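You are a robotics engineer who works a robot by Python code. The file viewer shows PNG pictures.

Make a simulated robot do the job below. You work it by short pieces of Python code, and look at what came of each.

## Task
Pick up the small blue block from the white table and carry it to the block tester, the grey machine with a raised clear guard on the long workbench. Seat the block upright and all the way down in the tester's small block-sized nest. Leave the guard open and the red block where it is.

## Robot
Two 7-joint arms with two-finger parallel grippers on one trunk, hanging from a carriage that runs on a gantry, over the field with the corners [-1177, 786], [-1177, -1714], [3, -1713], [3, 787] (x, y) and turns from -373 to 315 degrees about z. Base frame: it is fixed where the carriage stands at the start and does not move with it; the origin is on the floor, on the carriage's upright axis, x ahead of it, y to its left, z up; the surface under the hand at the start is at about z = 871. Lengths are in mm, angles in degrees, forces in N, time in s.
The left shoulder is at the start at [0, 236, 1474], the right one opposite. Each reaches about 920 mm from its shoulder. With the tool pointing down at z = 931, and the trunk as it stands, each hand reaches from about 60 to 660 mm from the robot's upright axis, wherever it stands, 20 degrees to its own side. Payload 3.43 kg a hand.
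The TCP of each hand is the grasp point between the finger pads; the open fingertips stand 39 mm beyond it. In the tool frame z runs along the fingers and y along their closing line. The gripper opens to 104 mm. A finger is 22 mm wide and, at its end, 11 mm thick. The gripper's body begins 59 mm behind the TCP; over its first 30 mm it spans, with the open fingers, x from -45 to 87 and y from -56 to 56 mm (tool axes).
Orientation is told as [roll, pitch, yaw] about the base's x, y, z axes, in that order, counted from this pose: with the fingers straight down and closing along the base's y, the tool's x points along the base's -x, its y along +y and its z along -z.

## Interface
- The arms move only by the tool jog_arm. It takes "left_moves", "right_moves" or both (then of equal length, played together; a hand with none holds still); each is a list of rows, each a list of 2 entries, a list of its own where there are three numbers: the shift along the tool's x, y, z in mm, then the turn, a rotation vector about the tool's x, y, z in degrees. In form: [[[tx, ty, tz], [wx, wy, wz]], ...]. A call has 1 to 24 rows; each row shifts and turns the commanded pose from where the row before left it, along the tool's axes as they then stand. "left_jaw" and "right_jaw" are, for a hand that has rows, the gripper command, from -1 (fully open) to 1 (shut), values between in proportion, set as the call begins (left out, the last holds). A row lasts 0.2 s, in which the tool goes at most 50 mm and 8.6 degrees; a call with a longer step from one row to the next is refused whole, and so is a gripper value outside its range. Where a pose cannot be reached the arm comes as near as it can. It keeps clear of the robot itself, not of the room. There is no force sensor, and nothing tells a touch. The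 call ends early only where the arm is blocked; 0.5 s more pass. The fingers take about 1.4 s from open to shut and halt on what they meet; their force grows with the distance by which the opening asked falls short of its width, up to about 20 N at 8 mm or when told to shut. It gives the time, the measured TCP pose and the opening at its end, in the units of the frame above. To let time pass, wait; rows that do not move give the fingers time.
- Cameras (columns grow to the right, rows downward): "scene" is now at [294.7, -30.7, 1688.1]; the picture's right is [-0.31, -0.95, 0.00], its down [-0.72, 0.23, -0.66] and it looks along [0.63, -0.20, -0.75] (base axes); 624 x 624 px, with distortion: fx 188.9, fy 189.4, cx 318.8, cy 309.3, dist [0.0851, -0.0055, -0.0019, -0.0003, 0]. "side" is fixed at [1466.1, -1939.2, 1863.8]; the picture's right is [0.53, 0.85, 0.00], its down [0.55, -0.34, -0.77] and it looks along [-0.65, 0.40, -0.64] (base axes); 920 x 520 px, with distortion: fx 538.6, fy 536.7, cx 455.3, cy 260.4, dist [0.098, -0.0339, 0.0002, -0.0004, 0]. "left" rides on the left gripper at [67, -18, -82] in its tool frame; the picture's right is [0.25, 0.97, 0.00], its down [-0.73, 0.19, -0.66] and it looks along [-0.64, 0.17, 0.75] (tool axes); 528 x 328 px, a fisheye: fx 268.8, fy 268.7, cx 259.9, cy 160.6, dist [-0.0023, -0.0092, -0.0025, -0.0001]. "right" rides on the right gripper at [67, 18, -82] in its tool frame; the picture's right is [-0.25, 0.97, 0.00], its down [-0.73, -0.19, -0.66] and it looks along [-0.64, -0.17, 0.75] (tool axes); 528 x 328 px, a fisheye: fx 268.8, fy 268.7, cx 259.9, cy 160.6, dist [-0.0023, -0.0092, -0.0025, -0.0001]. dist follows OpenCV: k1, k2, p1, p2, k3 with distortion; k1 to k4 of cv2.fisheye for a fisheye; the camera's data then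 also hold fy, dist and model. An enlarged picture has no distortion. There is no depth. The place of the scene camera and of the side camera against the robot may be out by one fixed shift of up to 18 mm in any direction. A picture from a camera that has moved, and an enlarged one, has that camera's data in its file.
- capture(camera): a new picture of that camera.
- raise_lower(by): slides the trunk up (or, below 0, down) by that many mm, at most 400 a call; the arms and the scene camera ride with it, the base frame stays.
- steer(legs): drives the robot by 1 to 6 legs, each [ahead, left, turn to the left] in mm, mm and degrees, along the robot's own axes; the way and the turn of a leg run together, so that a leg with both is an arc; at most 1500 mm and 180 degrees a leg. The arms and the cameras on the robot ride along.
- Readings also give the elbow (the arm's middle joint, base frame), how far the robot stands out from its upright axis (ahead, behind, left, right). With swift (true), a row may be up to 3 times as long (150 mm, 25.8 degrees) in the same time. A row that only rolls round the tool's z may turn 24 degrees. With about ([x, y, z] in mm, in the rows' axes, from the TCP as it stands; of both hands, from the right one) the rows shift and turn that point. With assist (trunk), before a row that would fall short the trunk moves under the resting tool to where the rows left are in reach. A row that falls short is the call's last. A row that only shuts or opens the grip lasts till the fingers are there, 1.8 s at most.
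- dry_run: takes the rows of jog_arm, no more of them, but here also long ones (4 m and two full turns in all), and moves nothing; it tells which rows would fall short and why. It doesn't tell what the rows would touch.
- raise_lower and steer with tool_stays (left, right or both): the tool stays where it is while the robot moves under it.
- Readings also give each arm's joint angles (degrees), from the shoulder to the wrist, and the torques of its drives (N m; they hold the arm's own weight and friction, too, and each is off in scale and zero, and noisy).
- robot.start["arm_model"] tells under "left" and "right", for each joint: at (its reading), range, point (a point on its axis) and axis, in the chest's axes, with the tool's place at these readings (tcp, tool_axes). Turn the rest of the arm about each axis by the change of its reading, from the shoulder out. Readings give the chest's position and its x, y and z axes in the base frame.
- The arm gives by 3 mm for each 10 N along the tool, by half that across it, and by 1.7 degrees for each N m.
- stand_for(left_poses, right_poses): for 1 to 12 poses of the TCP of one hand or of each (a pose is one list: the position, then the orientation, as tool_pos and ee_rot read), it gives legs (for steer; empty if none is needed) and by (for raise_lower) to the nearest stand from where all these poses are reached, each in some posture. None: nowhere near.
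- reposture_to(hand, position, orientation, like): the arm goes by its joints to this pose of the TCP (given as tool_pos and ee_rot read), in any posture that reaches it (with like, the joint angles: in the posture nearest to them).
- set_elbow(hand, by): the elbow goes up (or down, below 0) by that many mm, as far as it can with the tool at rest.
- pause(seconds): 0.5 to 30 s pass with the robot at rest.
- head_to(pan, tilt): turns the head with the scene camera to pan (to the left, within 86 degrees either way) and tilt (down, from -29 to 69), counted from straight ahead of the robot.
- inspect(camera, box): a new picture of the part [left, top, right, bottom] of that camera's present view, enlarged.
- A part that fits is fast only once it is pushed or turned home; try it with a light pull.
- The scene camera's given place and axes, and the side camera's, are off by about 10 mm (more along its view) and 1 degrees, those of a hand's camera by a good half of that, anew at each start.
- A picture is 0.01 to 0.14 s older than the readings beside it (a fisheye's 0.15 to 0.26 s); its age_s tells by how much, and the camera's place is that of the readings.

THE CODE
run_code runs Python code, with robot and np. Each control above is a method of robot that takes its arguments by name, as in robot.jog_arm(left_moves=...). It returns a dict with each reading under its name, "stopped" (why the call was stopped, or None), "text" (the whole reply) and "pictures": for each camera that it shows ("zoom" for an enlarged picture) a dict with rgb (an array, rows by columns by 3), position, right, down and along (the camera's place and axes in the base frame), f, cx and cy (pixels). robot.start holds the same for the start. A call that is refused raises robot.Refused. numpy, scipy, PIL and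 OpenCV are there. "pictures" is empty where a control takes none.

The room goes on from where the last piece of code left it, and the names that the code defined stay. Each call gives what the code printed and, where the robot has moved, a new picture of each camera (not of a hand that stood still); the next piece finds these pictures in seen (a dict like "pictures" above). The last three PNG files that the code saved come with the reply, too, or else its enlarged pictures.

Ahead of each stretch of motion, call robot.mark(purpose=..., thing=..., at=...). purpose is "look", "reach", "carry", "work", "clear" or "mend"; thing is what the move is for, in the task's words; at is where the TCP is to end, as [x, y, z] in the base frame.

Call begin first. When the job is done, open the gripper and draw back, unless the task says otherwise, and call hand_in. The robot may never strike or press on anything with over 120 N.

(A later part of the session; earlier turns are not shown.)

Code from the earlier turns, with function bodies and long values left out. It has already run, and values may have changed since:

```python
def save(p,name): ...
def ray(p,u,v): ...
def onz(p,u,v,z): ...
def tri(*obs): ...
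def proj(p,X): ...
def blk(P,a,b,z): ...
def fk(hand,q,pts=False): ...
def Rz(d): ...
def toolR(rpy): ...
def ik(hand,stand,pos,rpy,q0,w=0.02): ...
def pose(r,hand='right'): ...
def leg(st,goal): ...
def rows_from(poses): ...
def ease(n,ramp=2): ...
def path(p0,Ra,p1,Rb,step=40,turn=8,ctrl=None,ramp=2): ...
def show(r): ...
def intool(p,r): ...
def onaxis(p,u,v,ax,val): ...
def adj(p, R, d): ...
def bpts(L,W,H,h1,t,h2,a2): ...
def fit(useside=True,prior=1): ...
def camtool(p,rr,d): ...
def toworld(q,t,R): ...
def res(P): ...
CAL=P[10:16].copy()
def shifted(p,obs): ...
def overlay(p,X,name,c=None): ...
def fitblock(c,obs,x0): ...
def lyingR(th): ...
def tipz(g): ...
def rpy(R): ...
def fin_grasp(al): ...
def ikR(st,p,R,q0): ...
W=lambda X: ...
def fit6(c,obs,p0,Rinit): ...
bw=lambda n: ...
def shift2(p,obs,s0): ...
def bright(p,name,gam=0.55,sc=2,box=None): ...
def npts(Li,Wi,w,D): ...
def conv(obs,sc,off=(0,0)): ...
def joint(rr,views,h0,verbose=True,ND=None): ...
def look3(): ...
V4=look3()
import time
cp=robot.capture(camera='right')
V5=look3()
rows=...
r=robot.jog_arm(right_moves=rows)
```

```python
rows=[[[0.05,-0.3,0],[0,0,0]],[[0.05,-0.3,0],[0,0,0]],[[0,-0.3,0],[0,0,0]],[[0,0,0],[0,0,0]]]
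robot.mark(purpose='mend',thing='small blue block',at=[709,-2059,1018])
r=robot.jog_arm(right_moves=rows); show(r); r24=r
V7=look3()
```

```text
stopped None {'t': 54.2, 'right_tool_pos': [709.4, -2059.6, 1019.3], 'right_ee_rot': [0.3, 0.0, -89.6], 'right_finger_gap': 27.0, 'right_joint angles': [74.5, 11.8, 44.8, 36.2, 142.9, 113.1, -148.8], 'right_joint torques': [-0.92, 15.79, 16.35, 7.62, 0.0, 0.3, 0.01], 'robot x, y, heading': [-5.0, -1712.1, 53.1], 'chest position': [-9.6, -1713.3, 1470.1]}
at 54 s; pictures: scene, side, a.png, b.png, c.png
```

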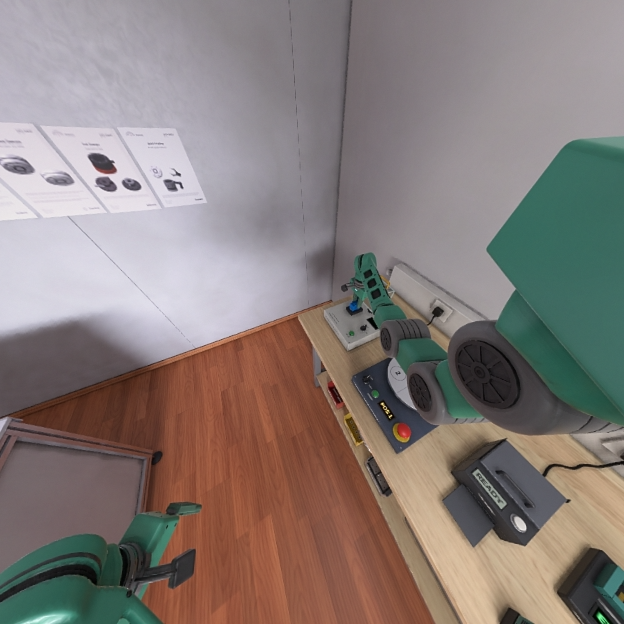

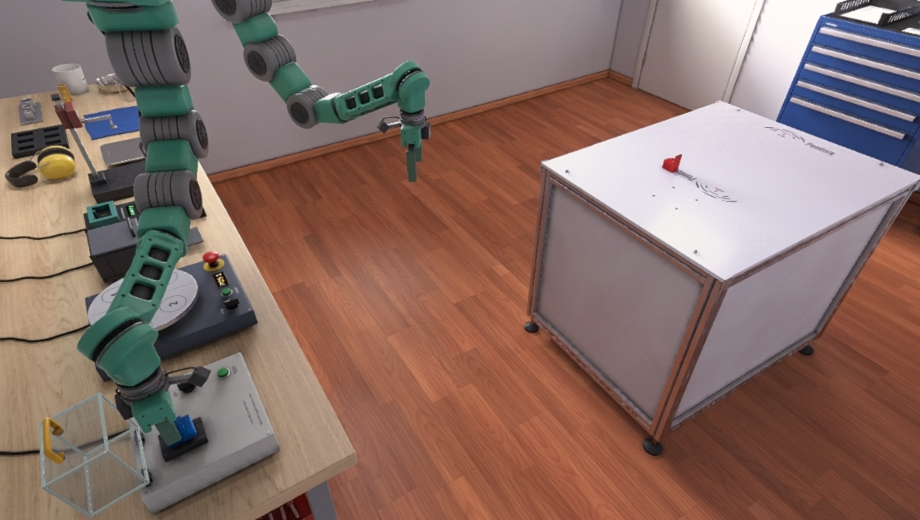

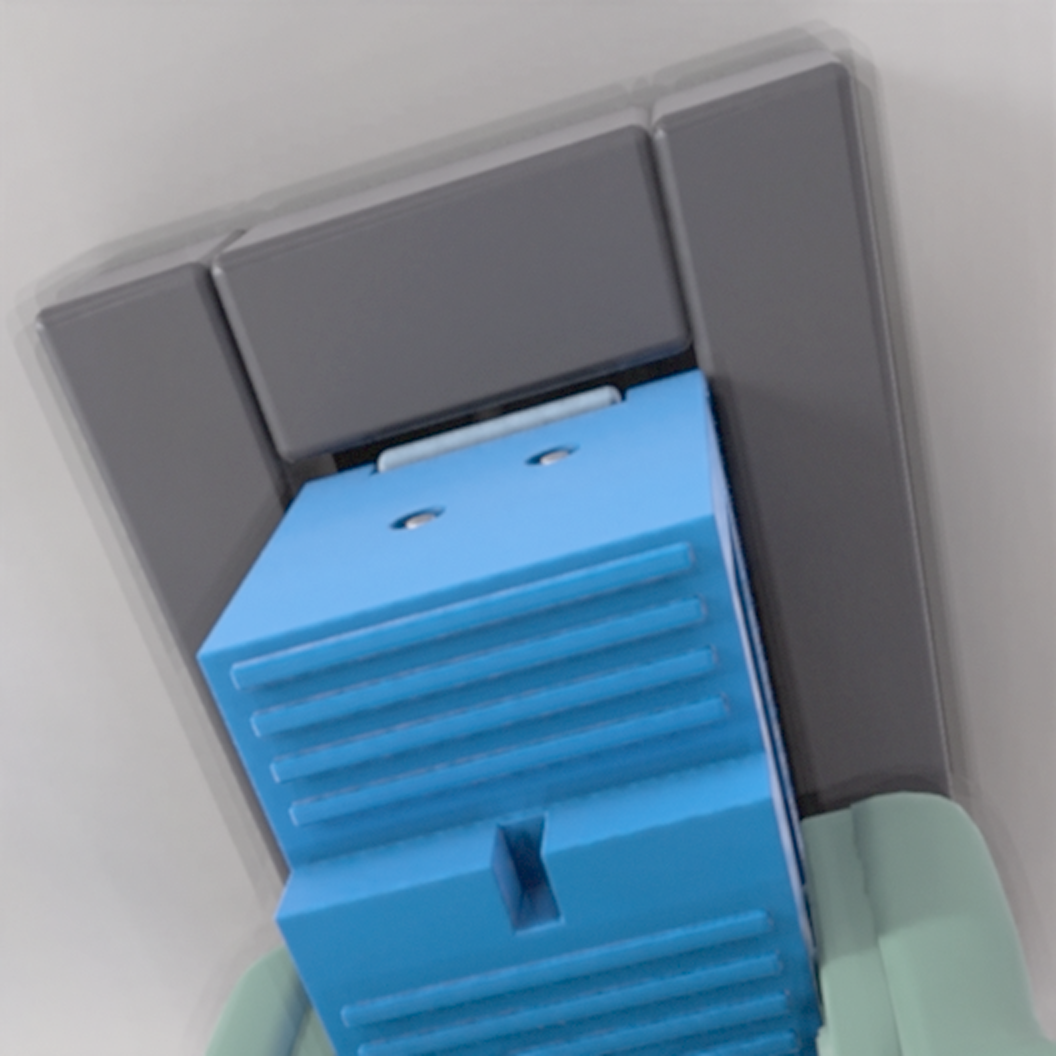

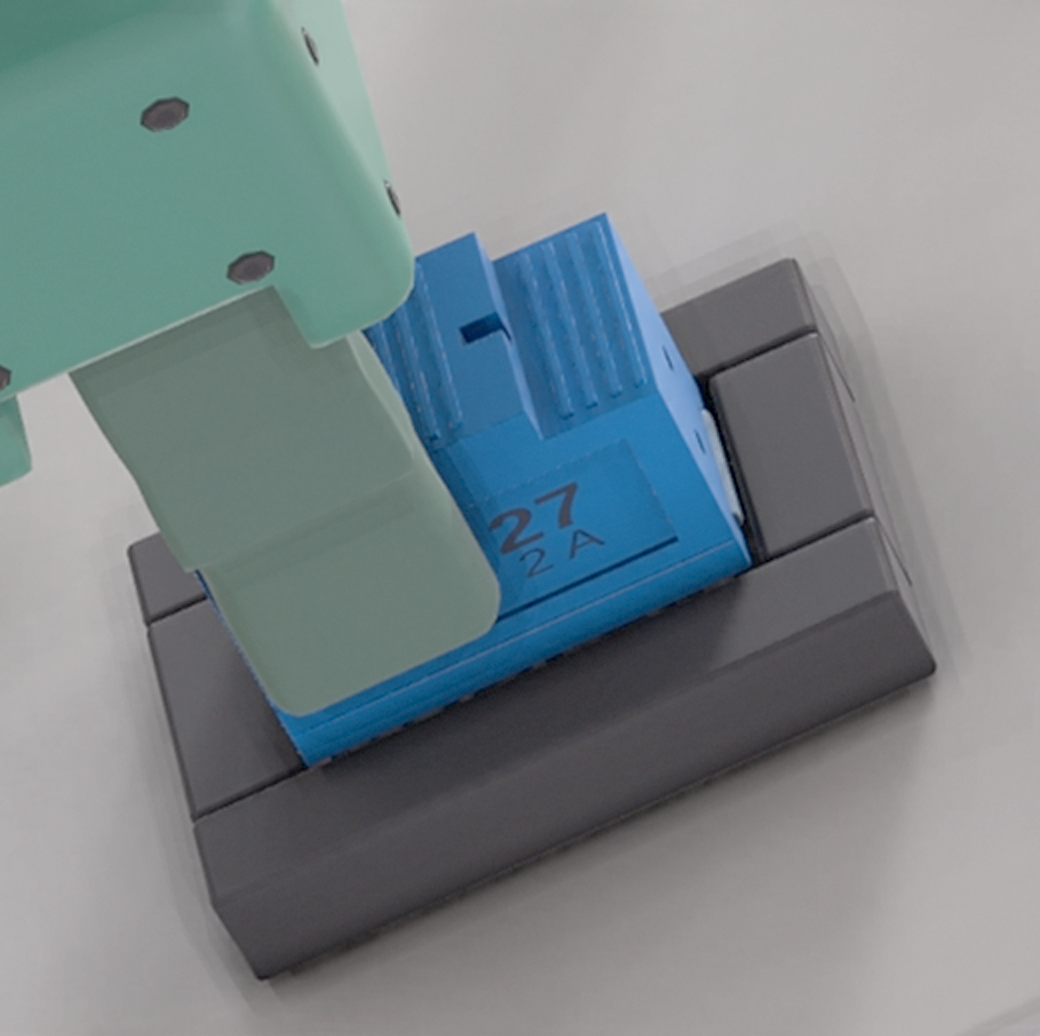

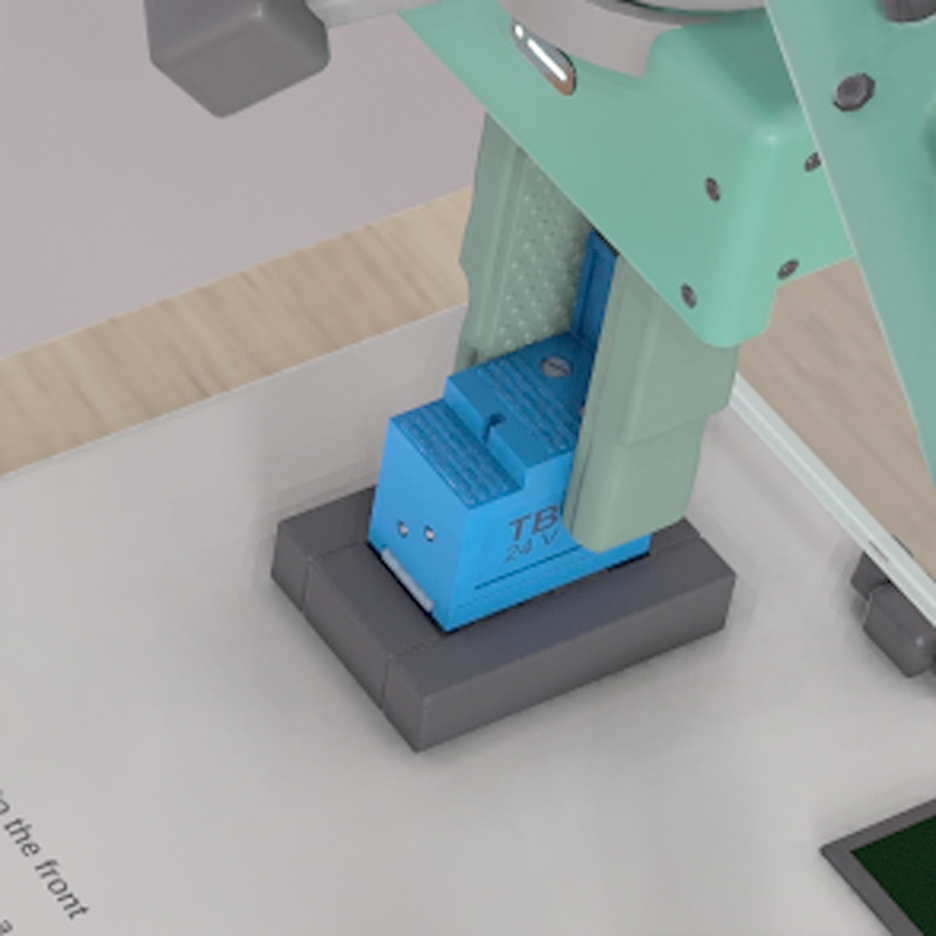

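```python
rows=[[[0.4,0.5,0],[0,0,0]],[[0.4,0.35,0],[0,0,0]],[[0.4,0.15,0],[0,0,0]],[[0.3,0,0],[0,0,0]],[[0,0,0],[0,0,0]]]
robot.mark(purpose='mend',thing='small blue block',at=[709,-2059,1018])
r=robot.jog_arm(right_moves=rows); show(r); r25=r
V8=look3()
```

```text
stopped None {'t': 55.3, 'right_tool_pos': [709.5, -2059.4, 1019.3], 'right_ee_rot': [0.2, -0.1, -89.6], 'right_finger_gap': 27.0, 'right_joint angles': [74.4, 11.9, 44.7, 36.1, 142.8, 113.2, -148.6], 'right_joint torques': [-1.45, 16.24, 16.76, 7.6, 0.32, 0.38, -0.13], 'robot x, y, heading': [-5.0, -1712.1, 53.1], 'chest position': [-9.3, -1714.2, 1471.1]}
at 55 s; pictures: scene, side, a.png, b.png, c.png
```

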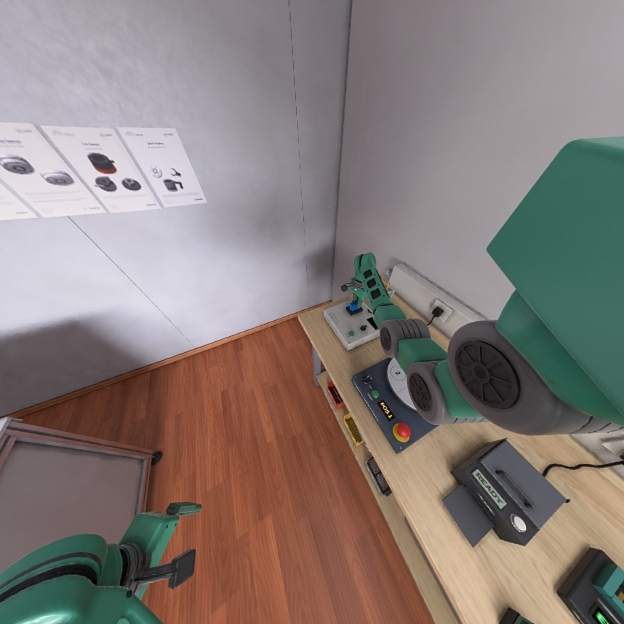

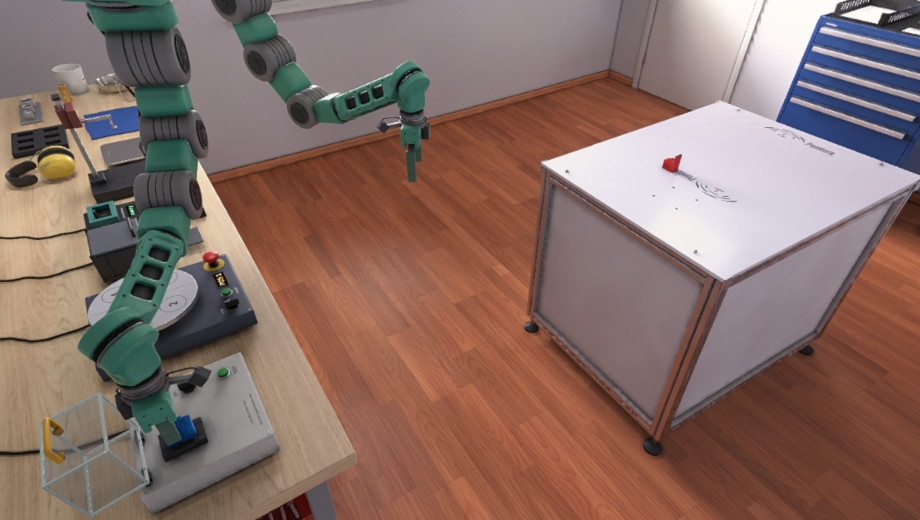

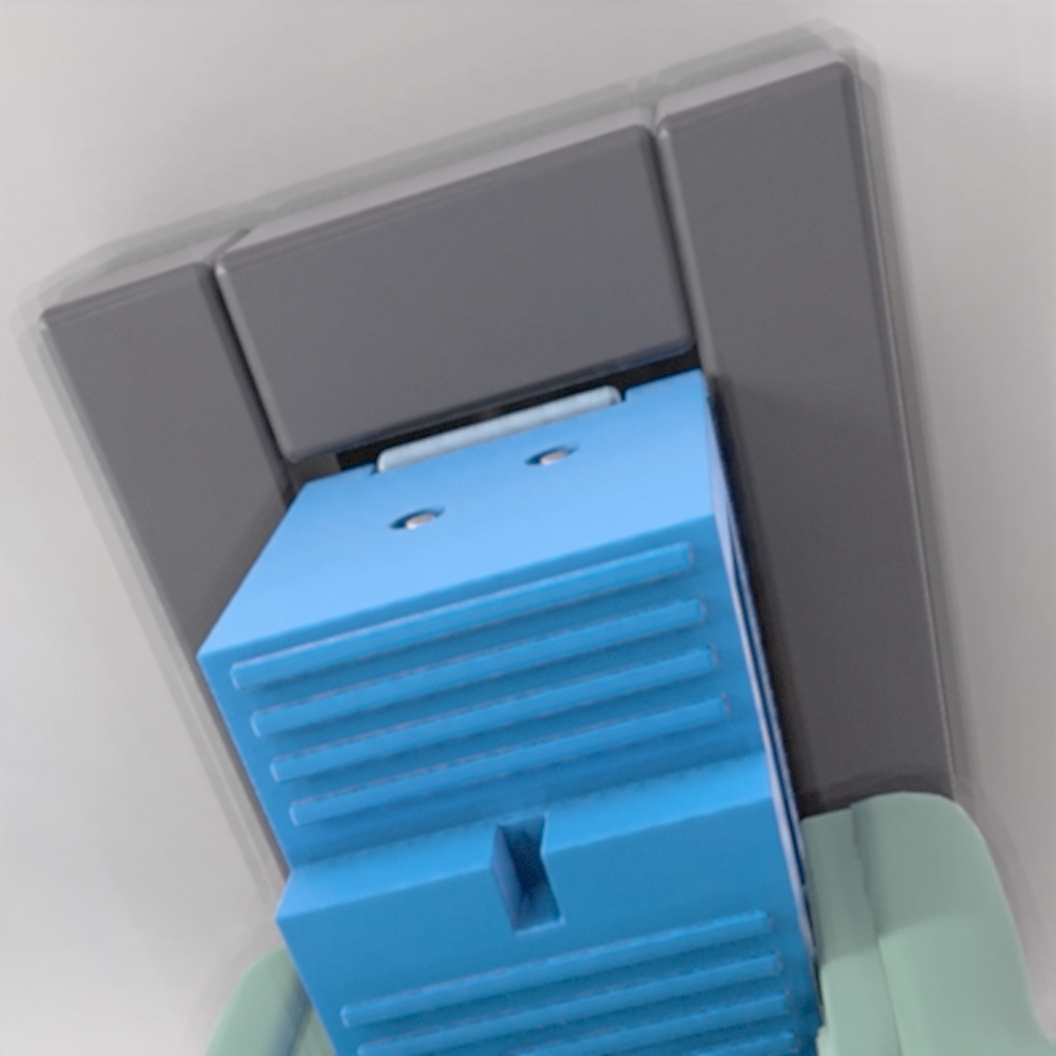

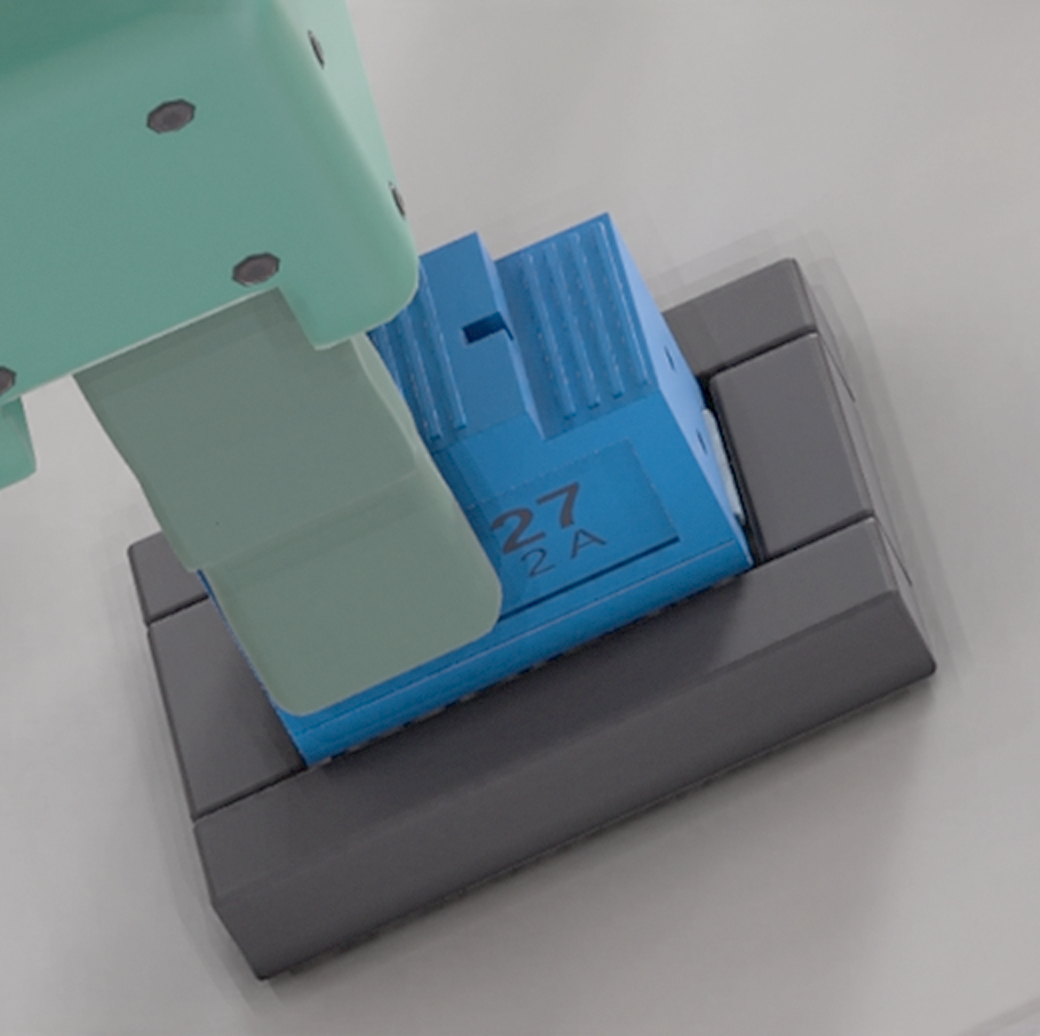

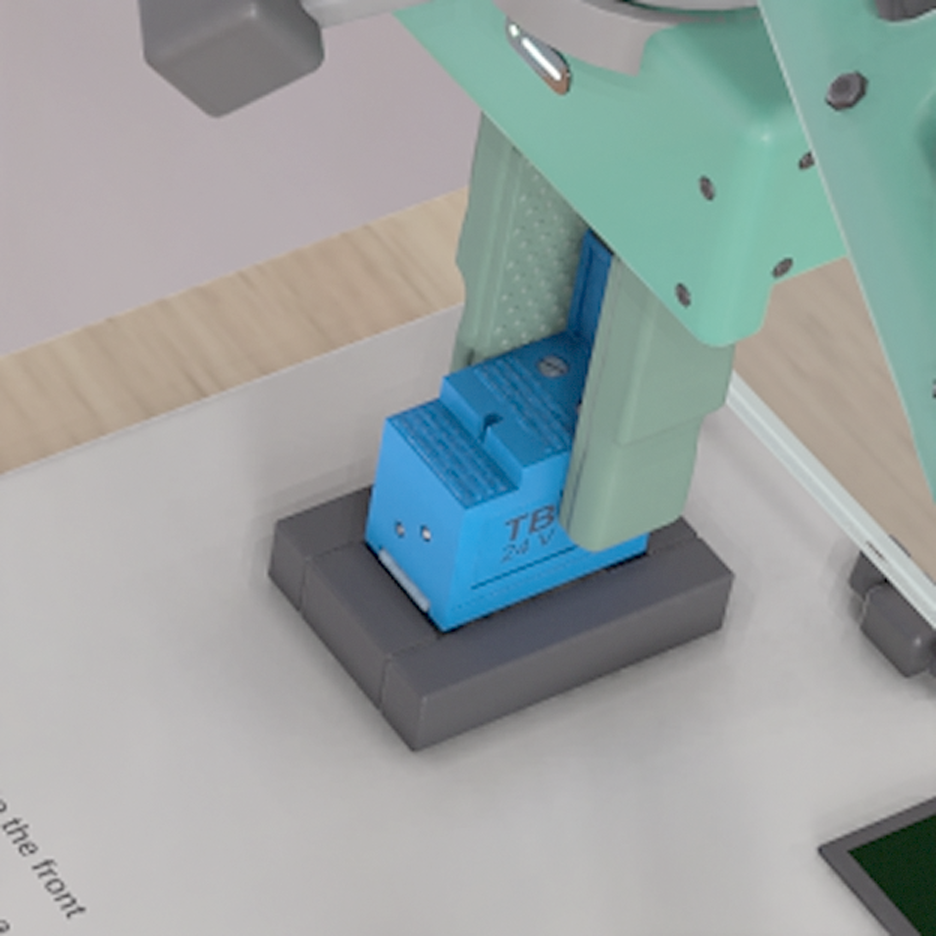

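```python
rows=[[[0.3,0.15,-0.35],[0,0,0]],[[0.3,0.15,-0.35],[0,0,0]],[[0.3,0,0],[0,0,0]],[[0.3,0,0],[0,0,0]],[[0,0,0],[0,0,0]]]
robot.mark(purpose='mend',thing='small blue block',at=[709,-2059,1018])
r=robot.jog_arm(right_moves=rows); show(r); r26=r
V9=look3()
```

```text
stopped None {'t': 56.5, 'right_tool_pos': [709.3, -2058.3, 1021.3], 'right_ee_rot': [0.2, 0.0, -89.6], 'right_finger_gap': 27.0, 'right_joint angles': [74.3, 12.0, 44.7, 36.1, 142.8, 113.3, -148.6], 'right_joint torques': [-0.57, 15.09, 16.89, 8.45, 0.38, 0.34, -0.14], 'robot x, y, heading': [-5.0, -1712.1, 53.1], 'chest position': [-9.3, -1714.2, 1471.1]}
at 57 s; pictures: scene, side, a.png, b.png, c.png
```

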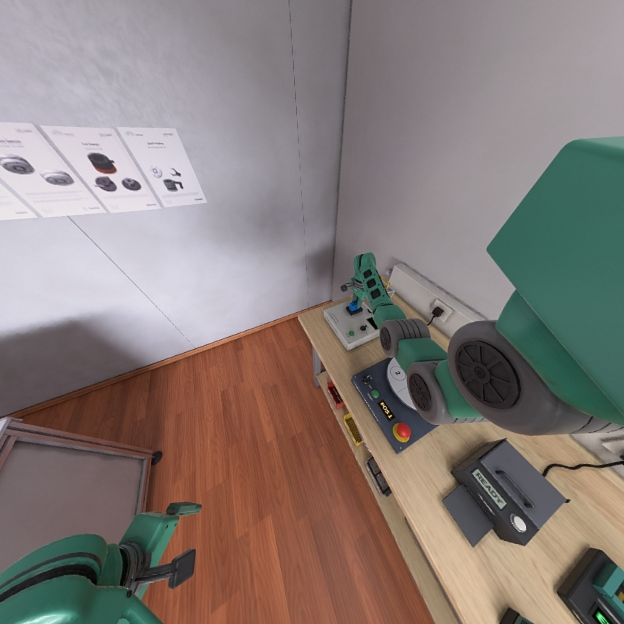

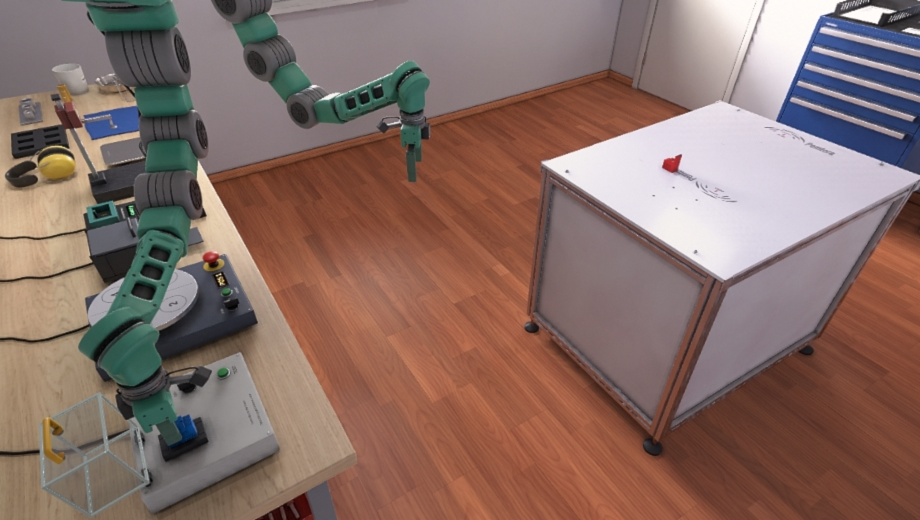

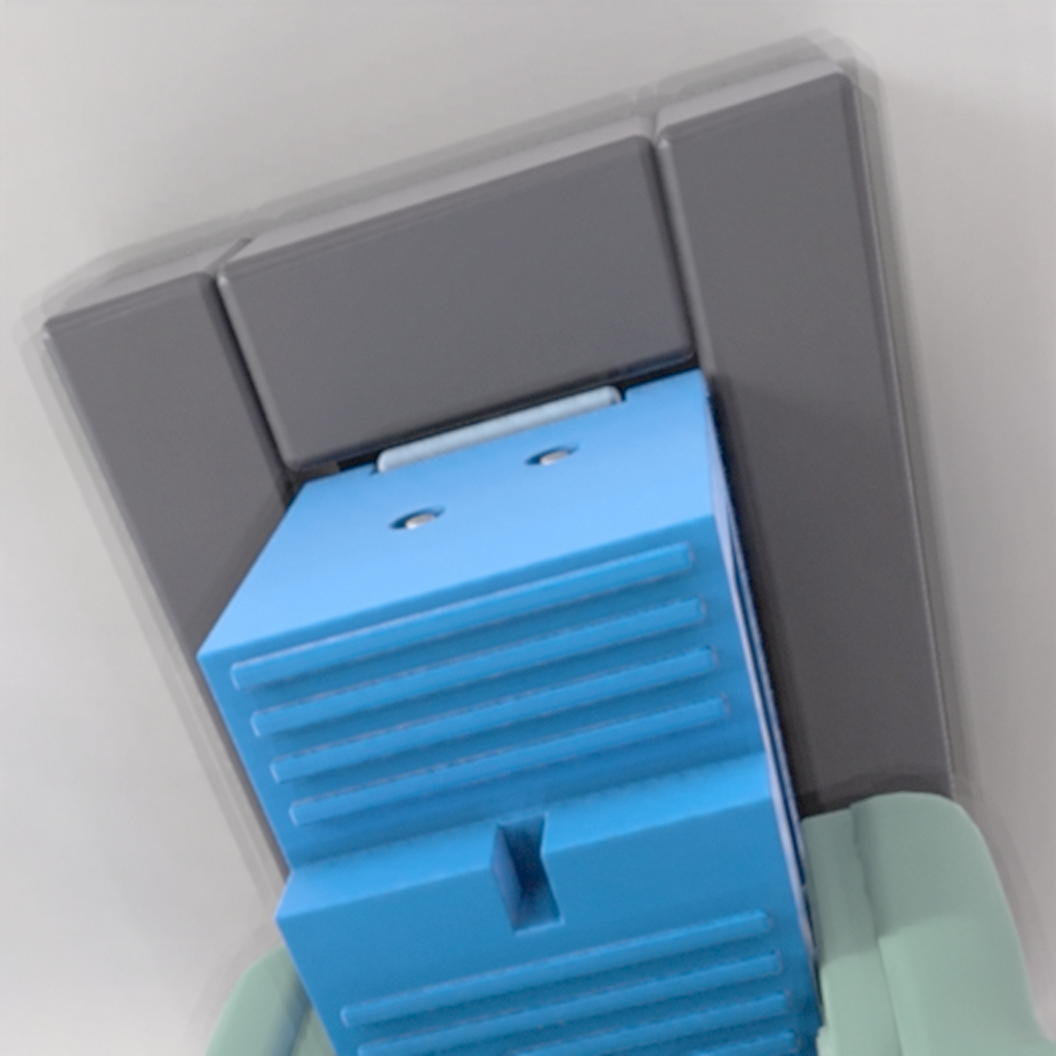

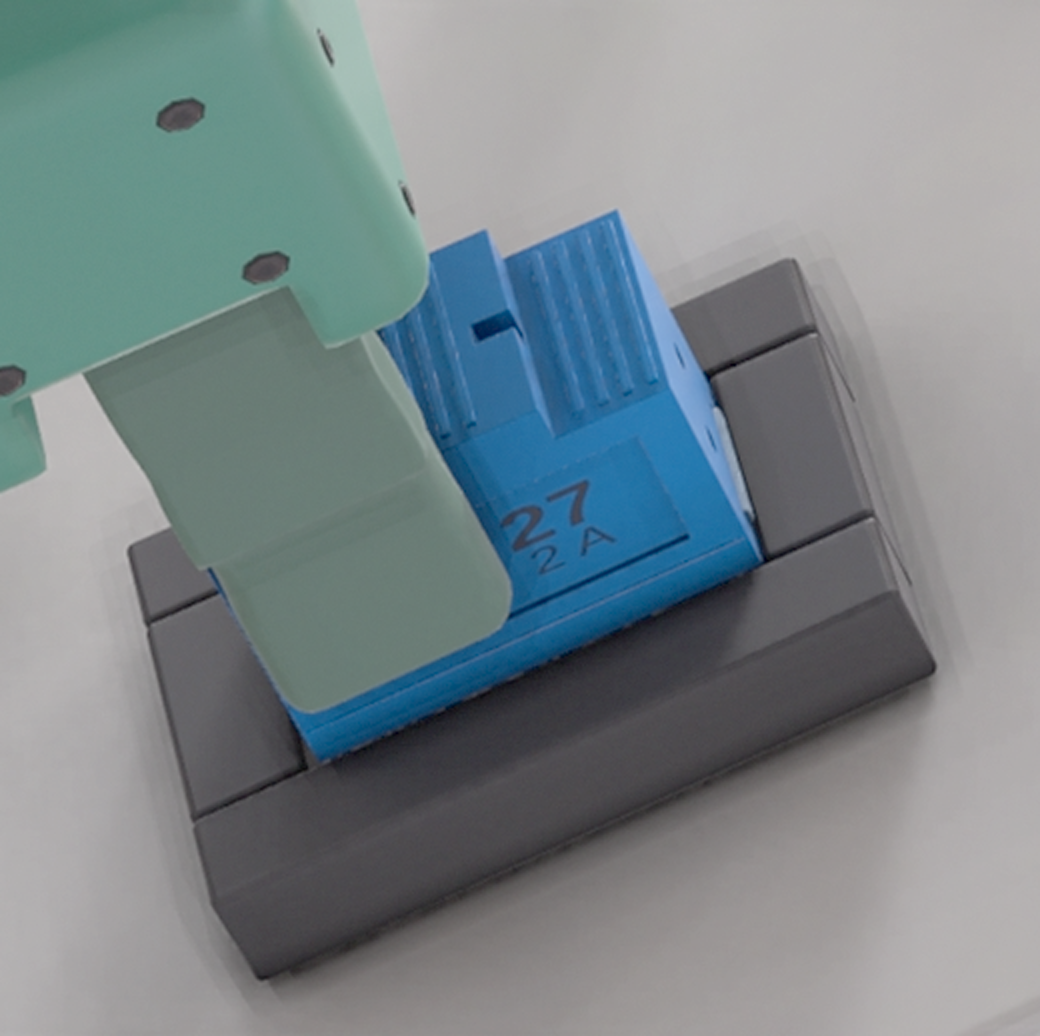

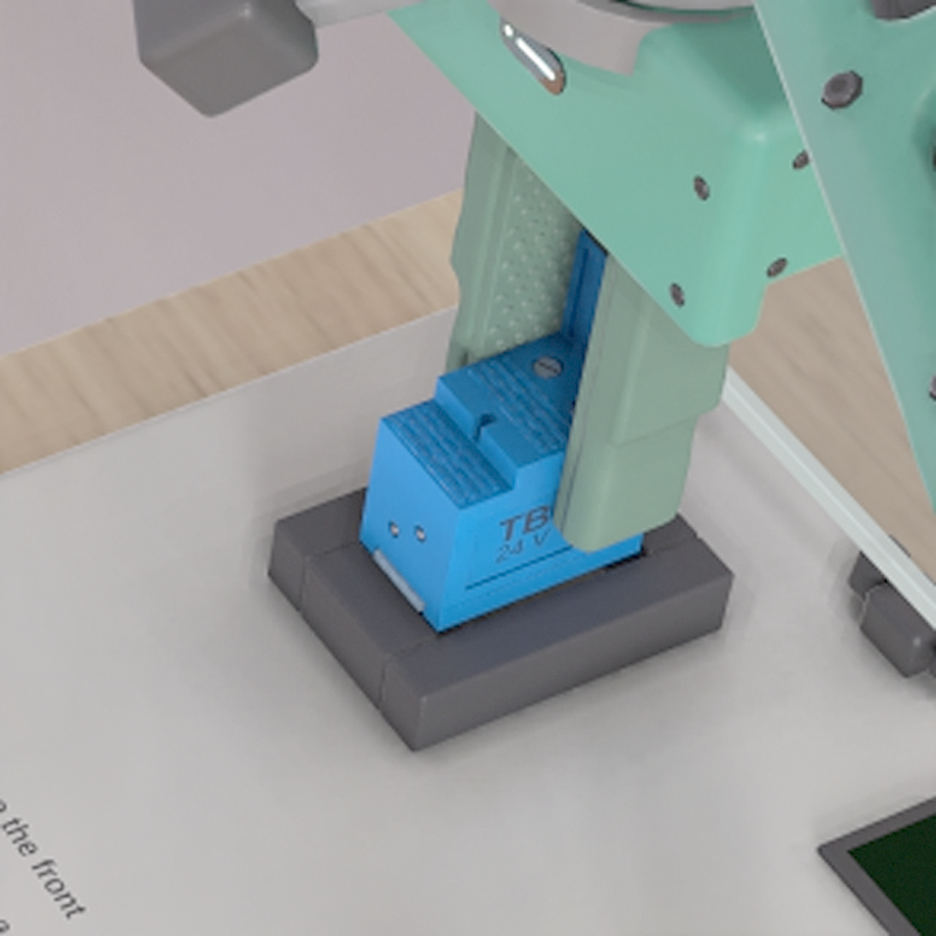

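```python
zc_=robot.inspect(camera='right',box=[240,0,290,42])['pictures']['zoom']
zd_=robot.inspect(camera='right',box=[178,8,228,52])['pictures']['zoom']
zs_=robot.inspect(camera='side',box=[160,425,205,455])['pictures']['zoom']
bright(zc_,'a.png',gam=0.45); bright(zd_,'b.png',gam=0.45); bright(zs_,'c.png',gam=0.45,sc=1.5)
c=camtool(V9[0],r26,CAL)
for n,u,v in conv([('C',701,368),('D',305,483),('sfp',216,279),('sfm',656,139),('ifp',289,471),('ifm',694,358),('ofp',42,328),('ofm',852,74),('side edge',948,780)],2):
    print(n,onaxis(c,u,v,2,44.0))
```

```text
C [32.95 13.4  44.  ]
D [ 33.06 -13.57  44.  ]
sfp [ 45.05 -14.31  44.  ]
sfm [45.01 13.65 44.  ]
ifp [ 33.99 -14.31  44.  ]
ifm [33.6 13.1 44. ]
ofp [ 45.38 -25.94  44.  ]
ofm [45.11 25.33 44.  ]
side edge [ 2.2  24.82 44.  ]
at 57 s; pictures: a.png, b.png, c.png
```

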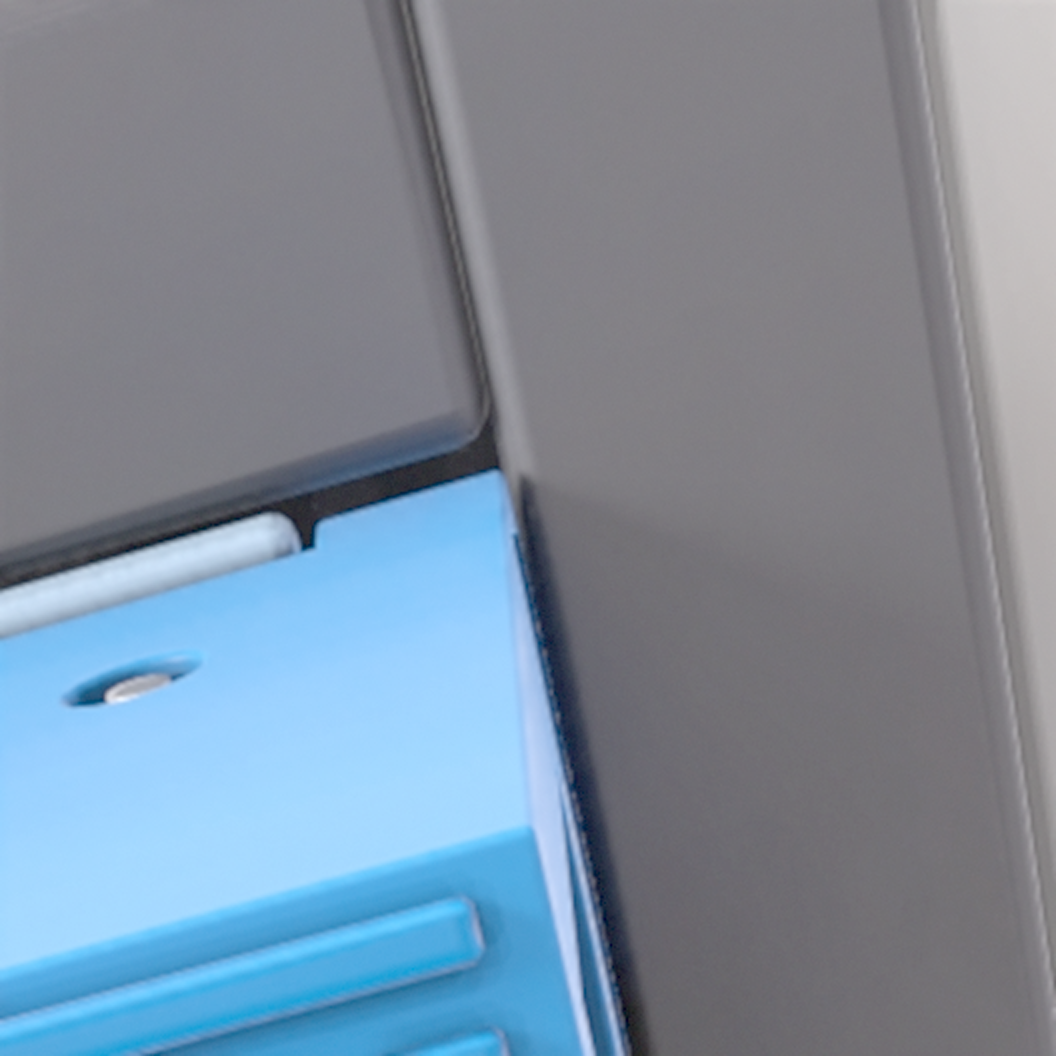

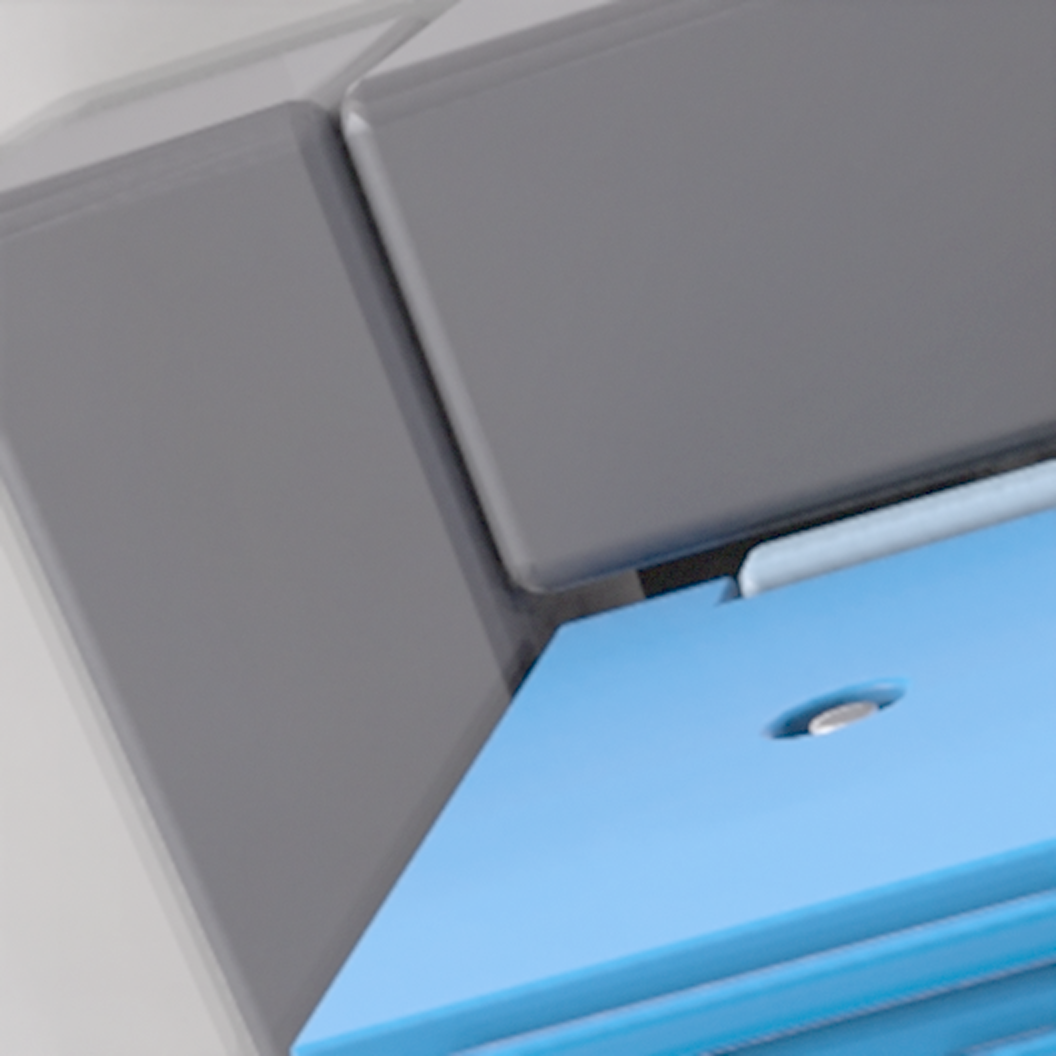

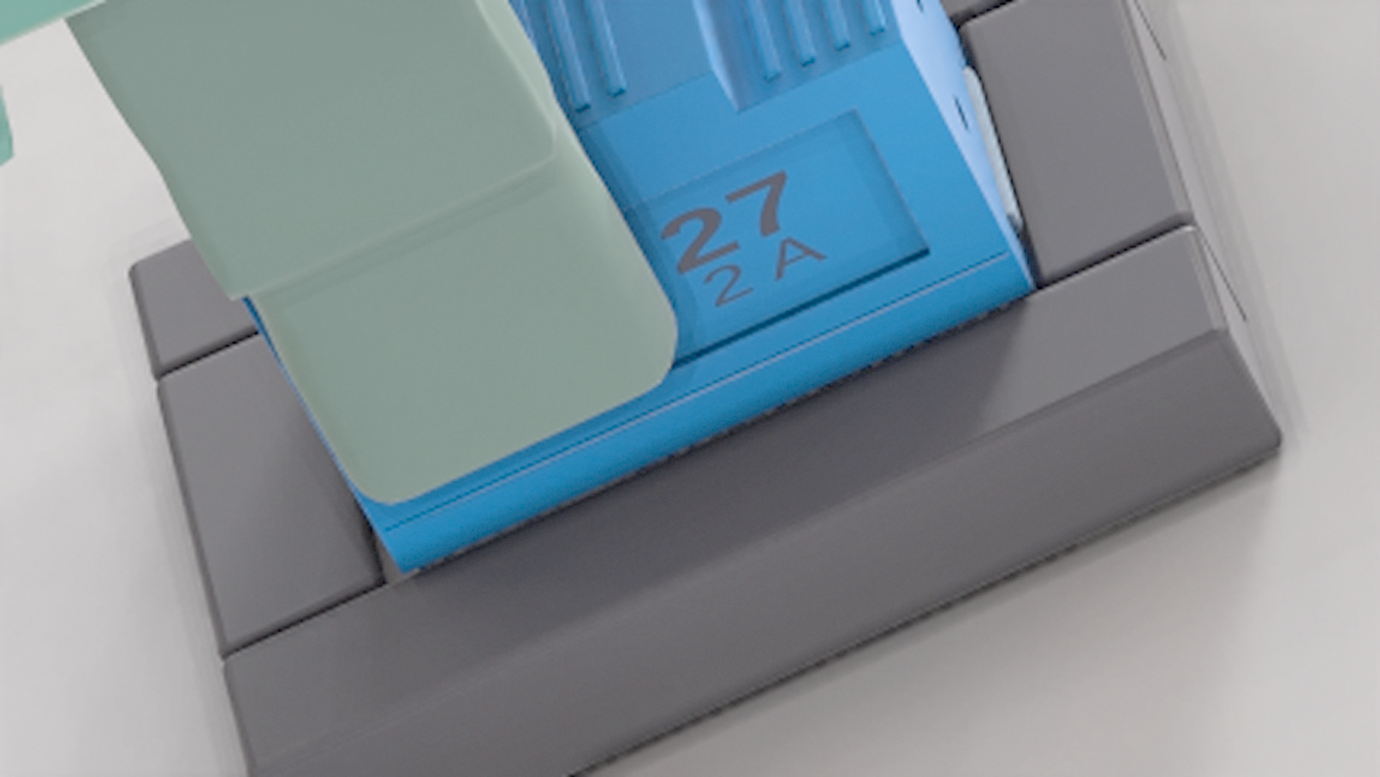

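```python
rows=[[[-0.9,-0.3,0],[0,0,0]],[[-0.7,-0.4,0],[0,0,0]],[[-0.3,-0.4,0],[0,0,0]],[[0,-0.3,0.3],[0,0,0]],[[0,-0.2,0.4],[0,0,0]],[[0,0,0],[0,0,0]]]
robot.mark(purpose='mend',thing='small blue block',at=[709,-2059,1018])
r=robot.jog_arm(right_moves=rows); show(r); r27=r
V10=look3()
```

```text
stopped None {'t': 57.8, 'right_tool_pos': [707.2, -2059.2, 1019.1], 'right_ee_rot': [0.0, 0.1, -89.7], 'right_finger_gap': 27.0, 'right_joint angles': [74.5, 11.8, 44.6, 36.1, 142.9, 113.1, -148.6], 'right_joint torques': [-0.5, 16.88, 18.62, 9.05, -0.04, 0.39, -0.17], 'robot x, y, heading': [-5.0, -1712.1, 53.1], 'chest position': [-9.2, -1714.0, 1471.1]}
at 58 s; pictures: scene, side, a.png, b.png, c.png
```

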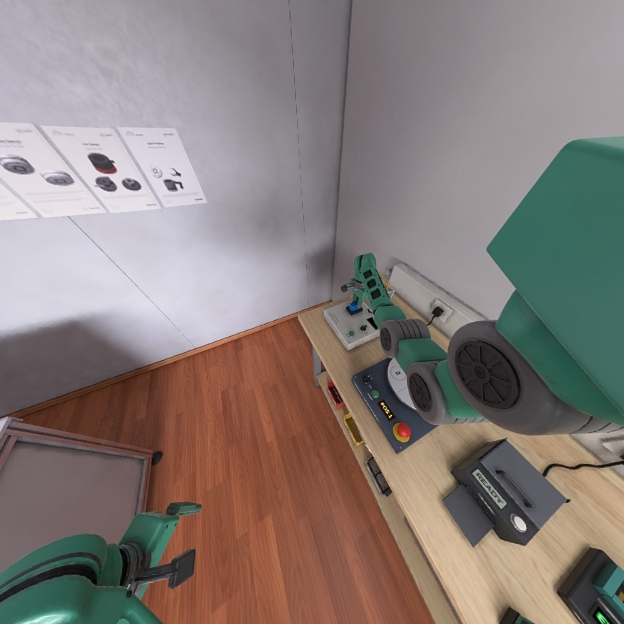

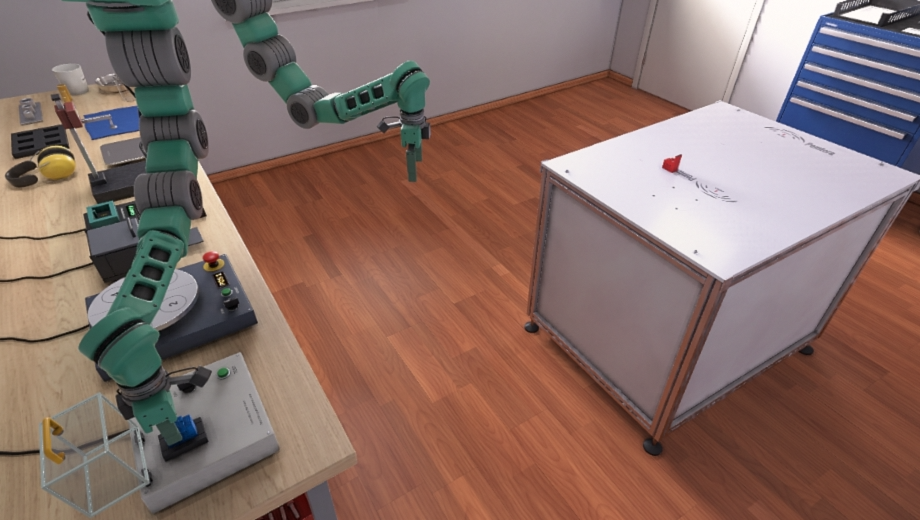

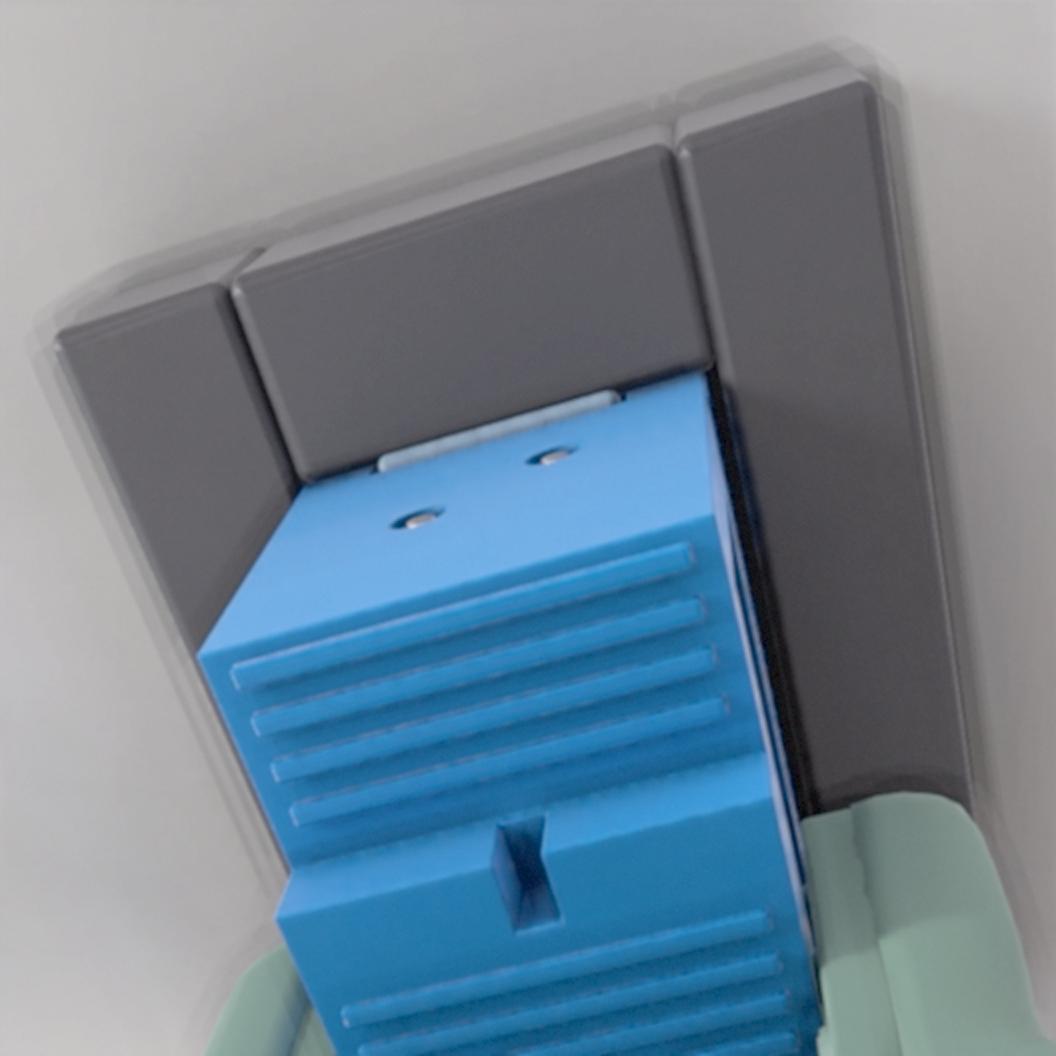

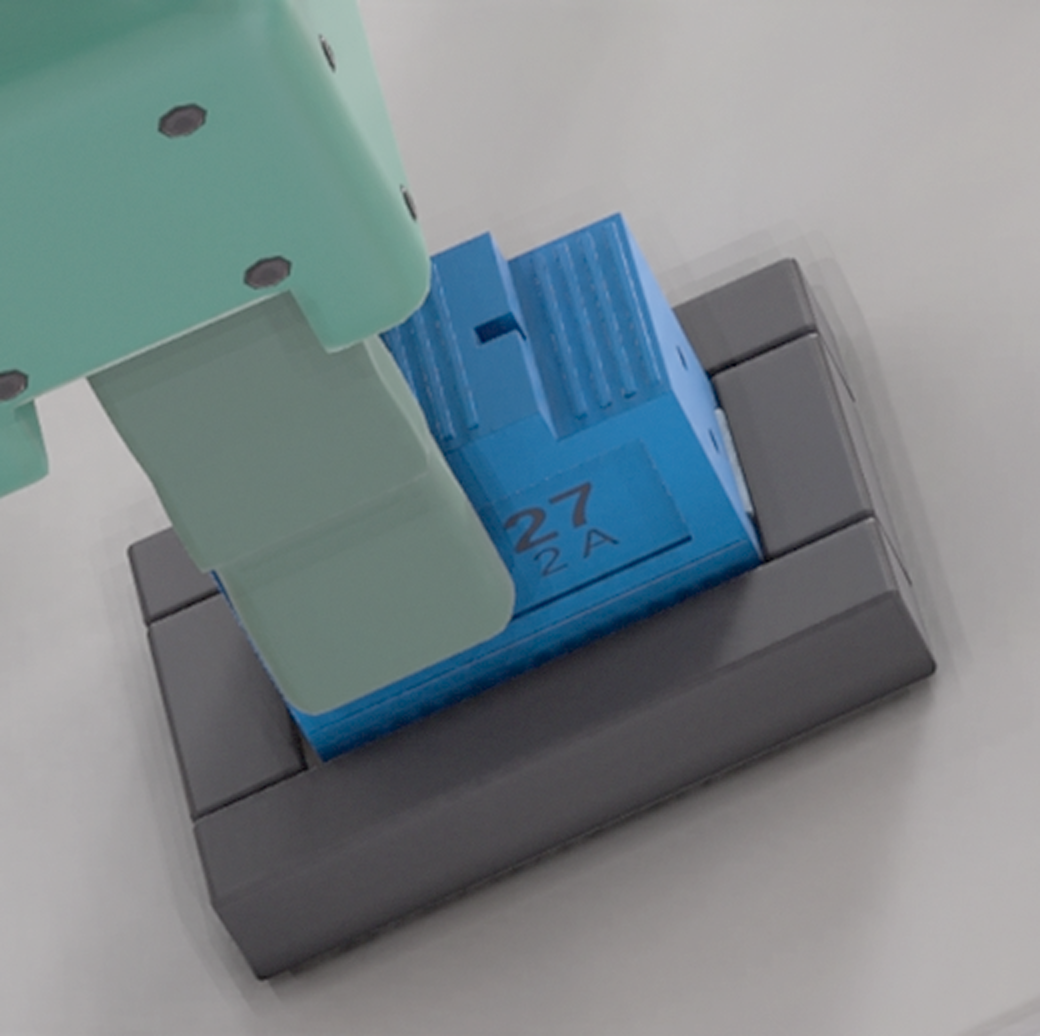

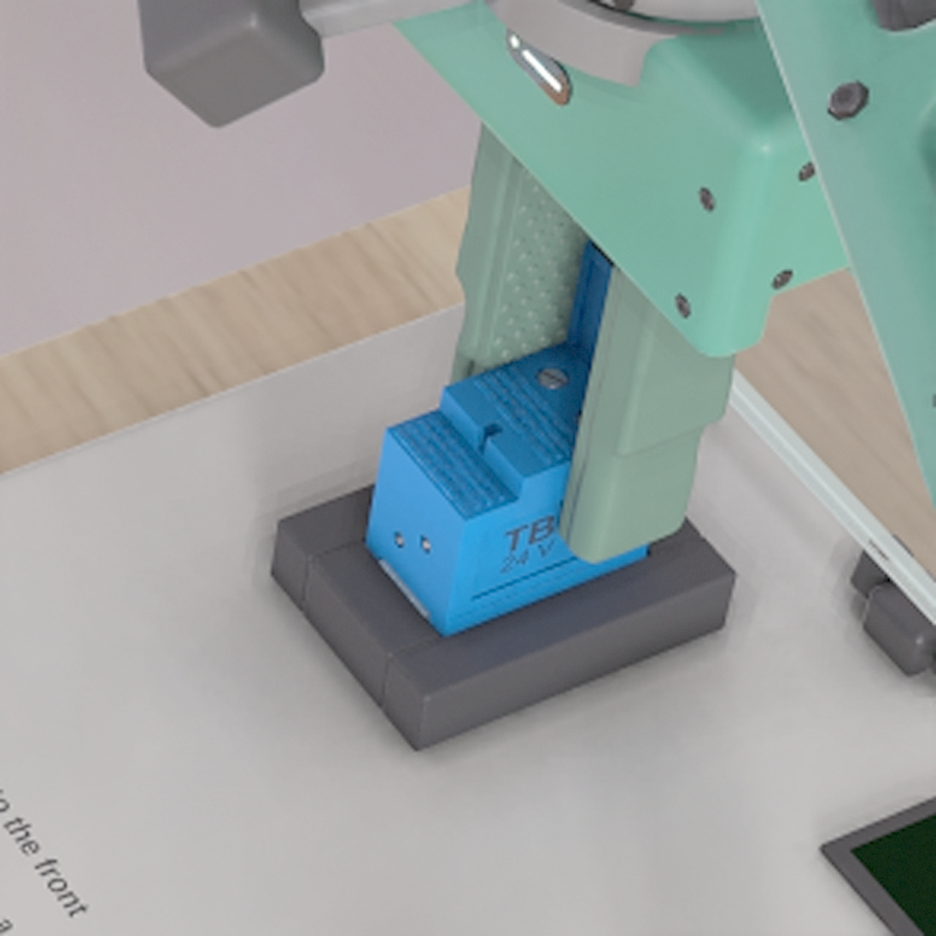

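```python
rows=[[[-0.2,0.7,1.2],[0,0,0]],[[-0.1,0.5,2.3],[0,0,0]],[[0,0.2,3],[0,0,0]],[[0,0,3],[0,0,0]],[[0,0,2.6],[0,0,0]],[[0,0,1.8],[0,0,0]],[[0,0,1.1],[0,0,0]],[[0,0,0],[0,0,0]]]
robot.mark(purpose='carry',thing='small blue block',at=[708.5,-2059,1005])
r=robot.jog_arm(right_moves=rows); show(r); r28=r
V11=look3()
```

```text
stopped None {'t': 59.5, 'right_tool_pos': [708.4, -2059.0, 1004.3], 'right_ee_rot': [-0.1, 0.1, -89.6], 'right_finger_gap': 27.0, 'right_joint angles': [74.6, 13.0, 42.5, 35.3, 144.2, 110.8, -147.6], 'right_joint torques': [1.19, 16.56, 18.4, 9.3, -0.12, -0.22, -0.12], 'robot x, y, heading': [-5.0, -1712.1, 53.1], 'chest position': [-9.3, -1713.8, 1471.2]}
at 60 s; pictures: scene, right, side, a.png, b.png, c.png
```

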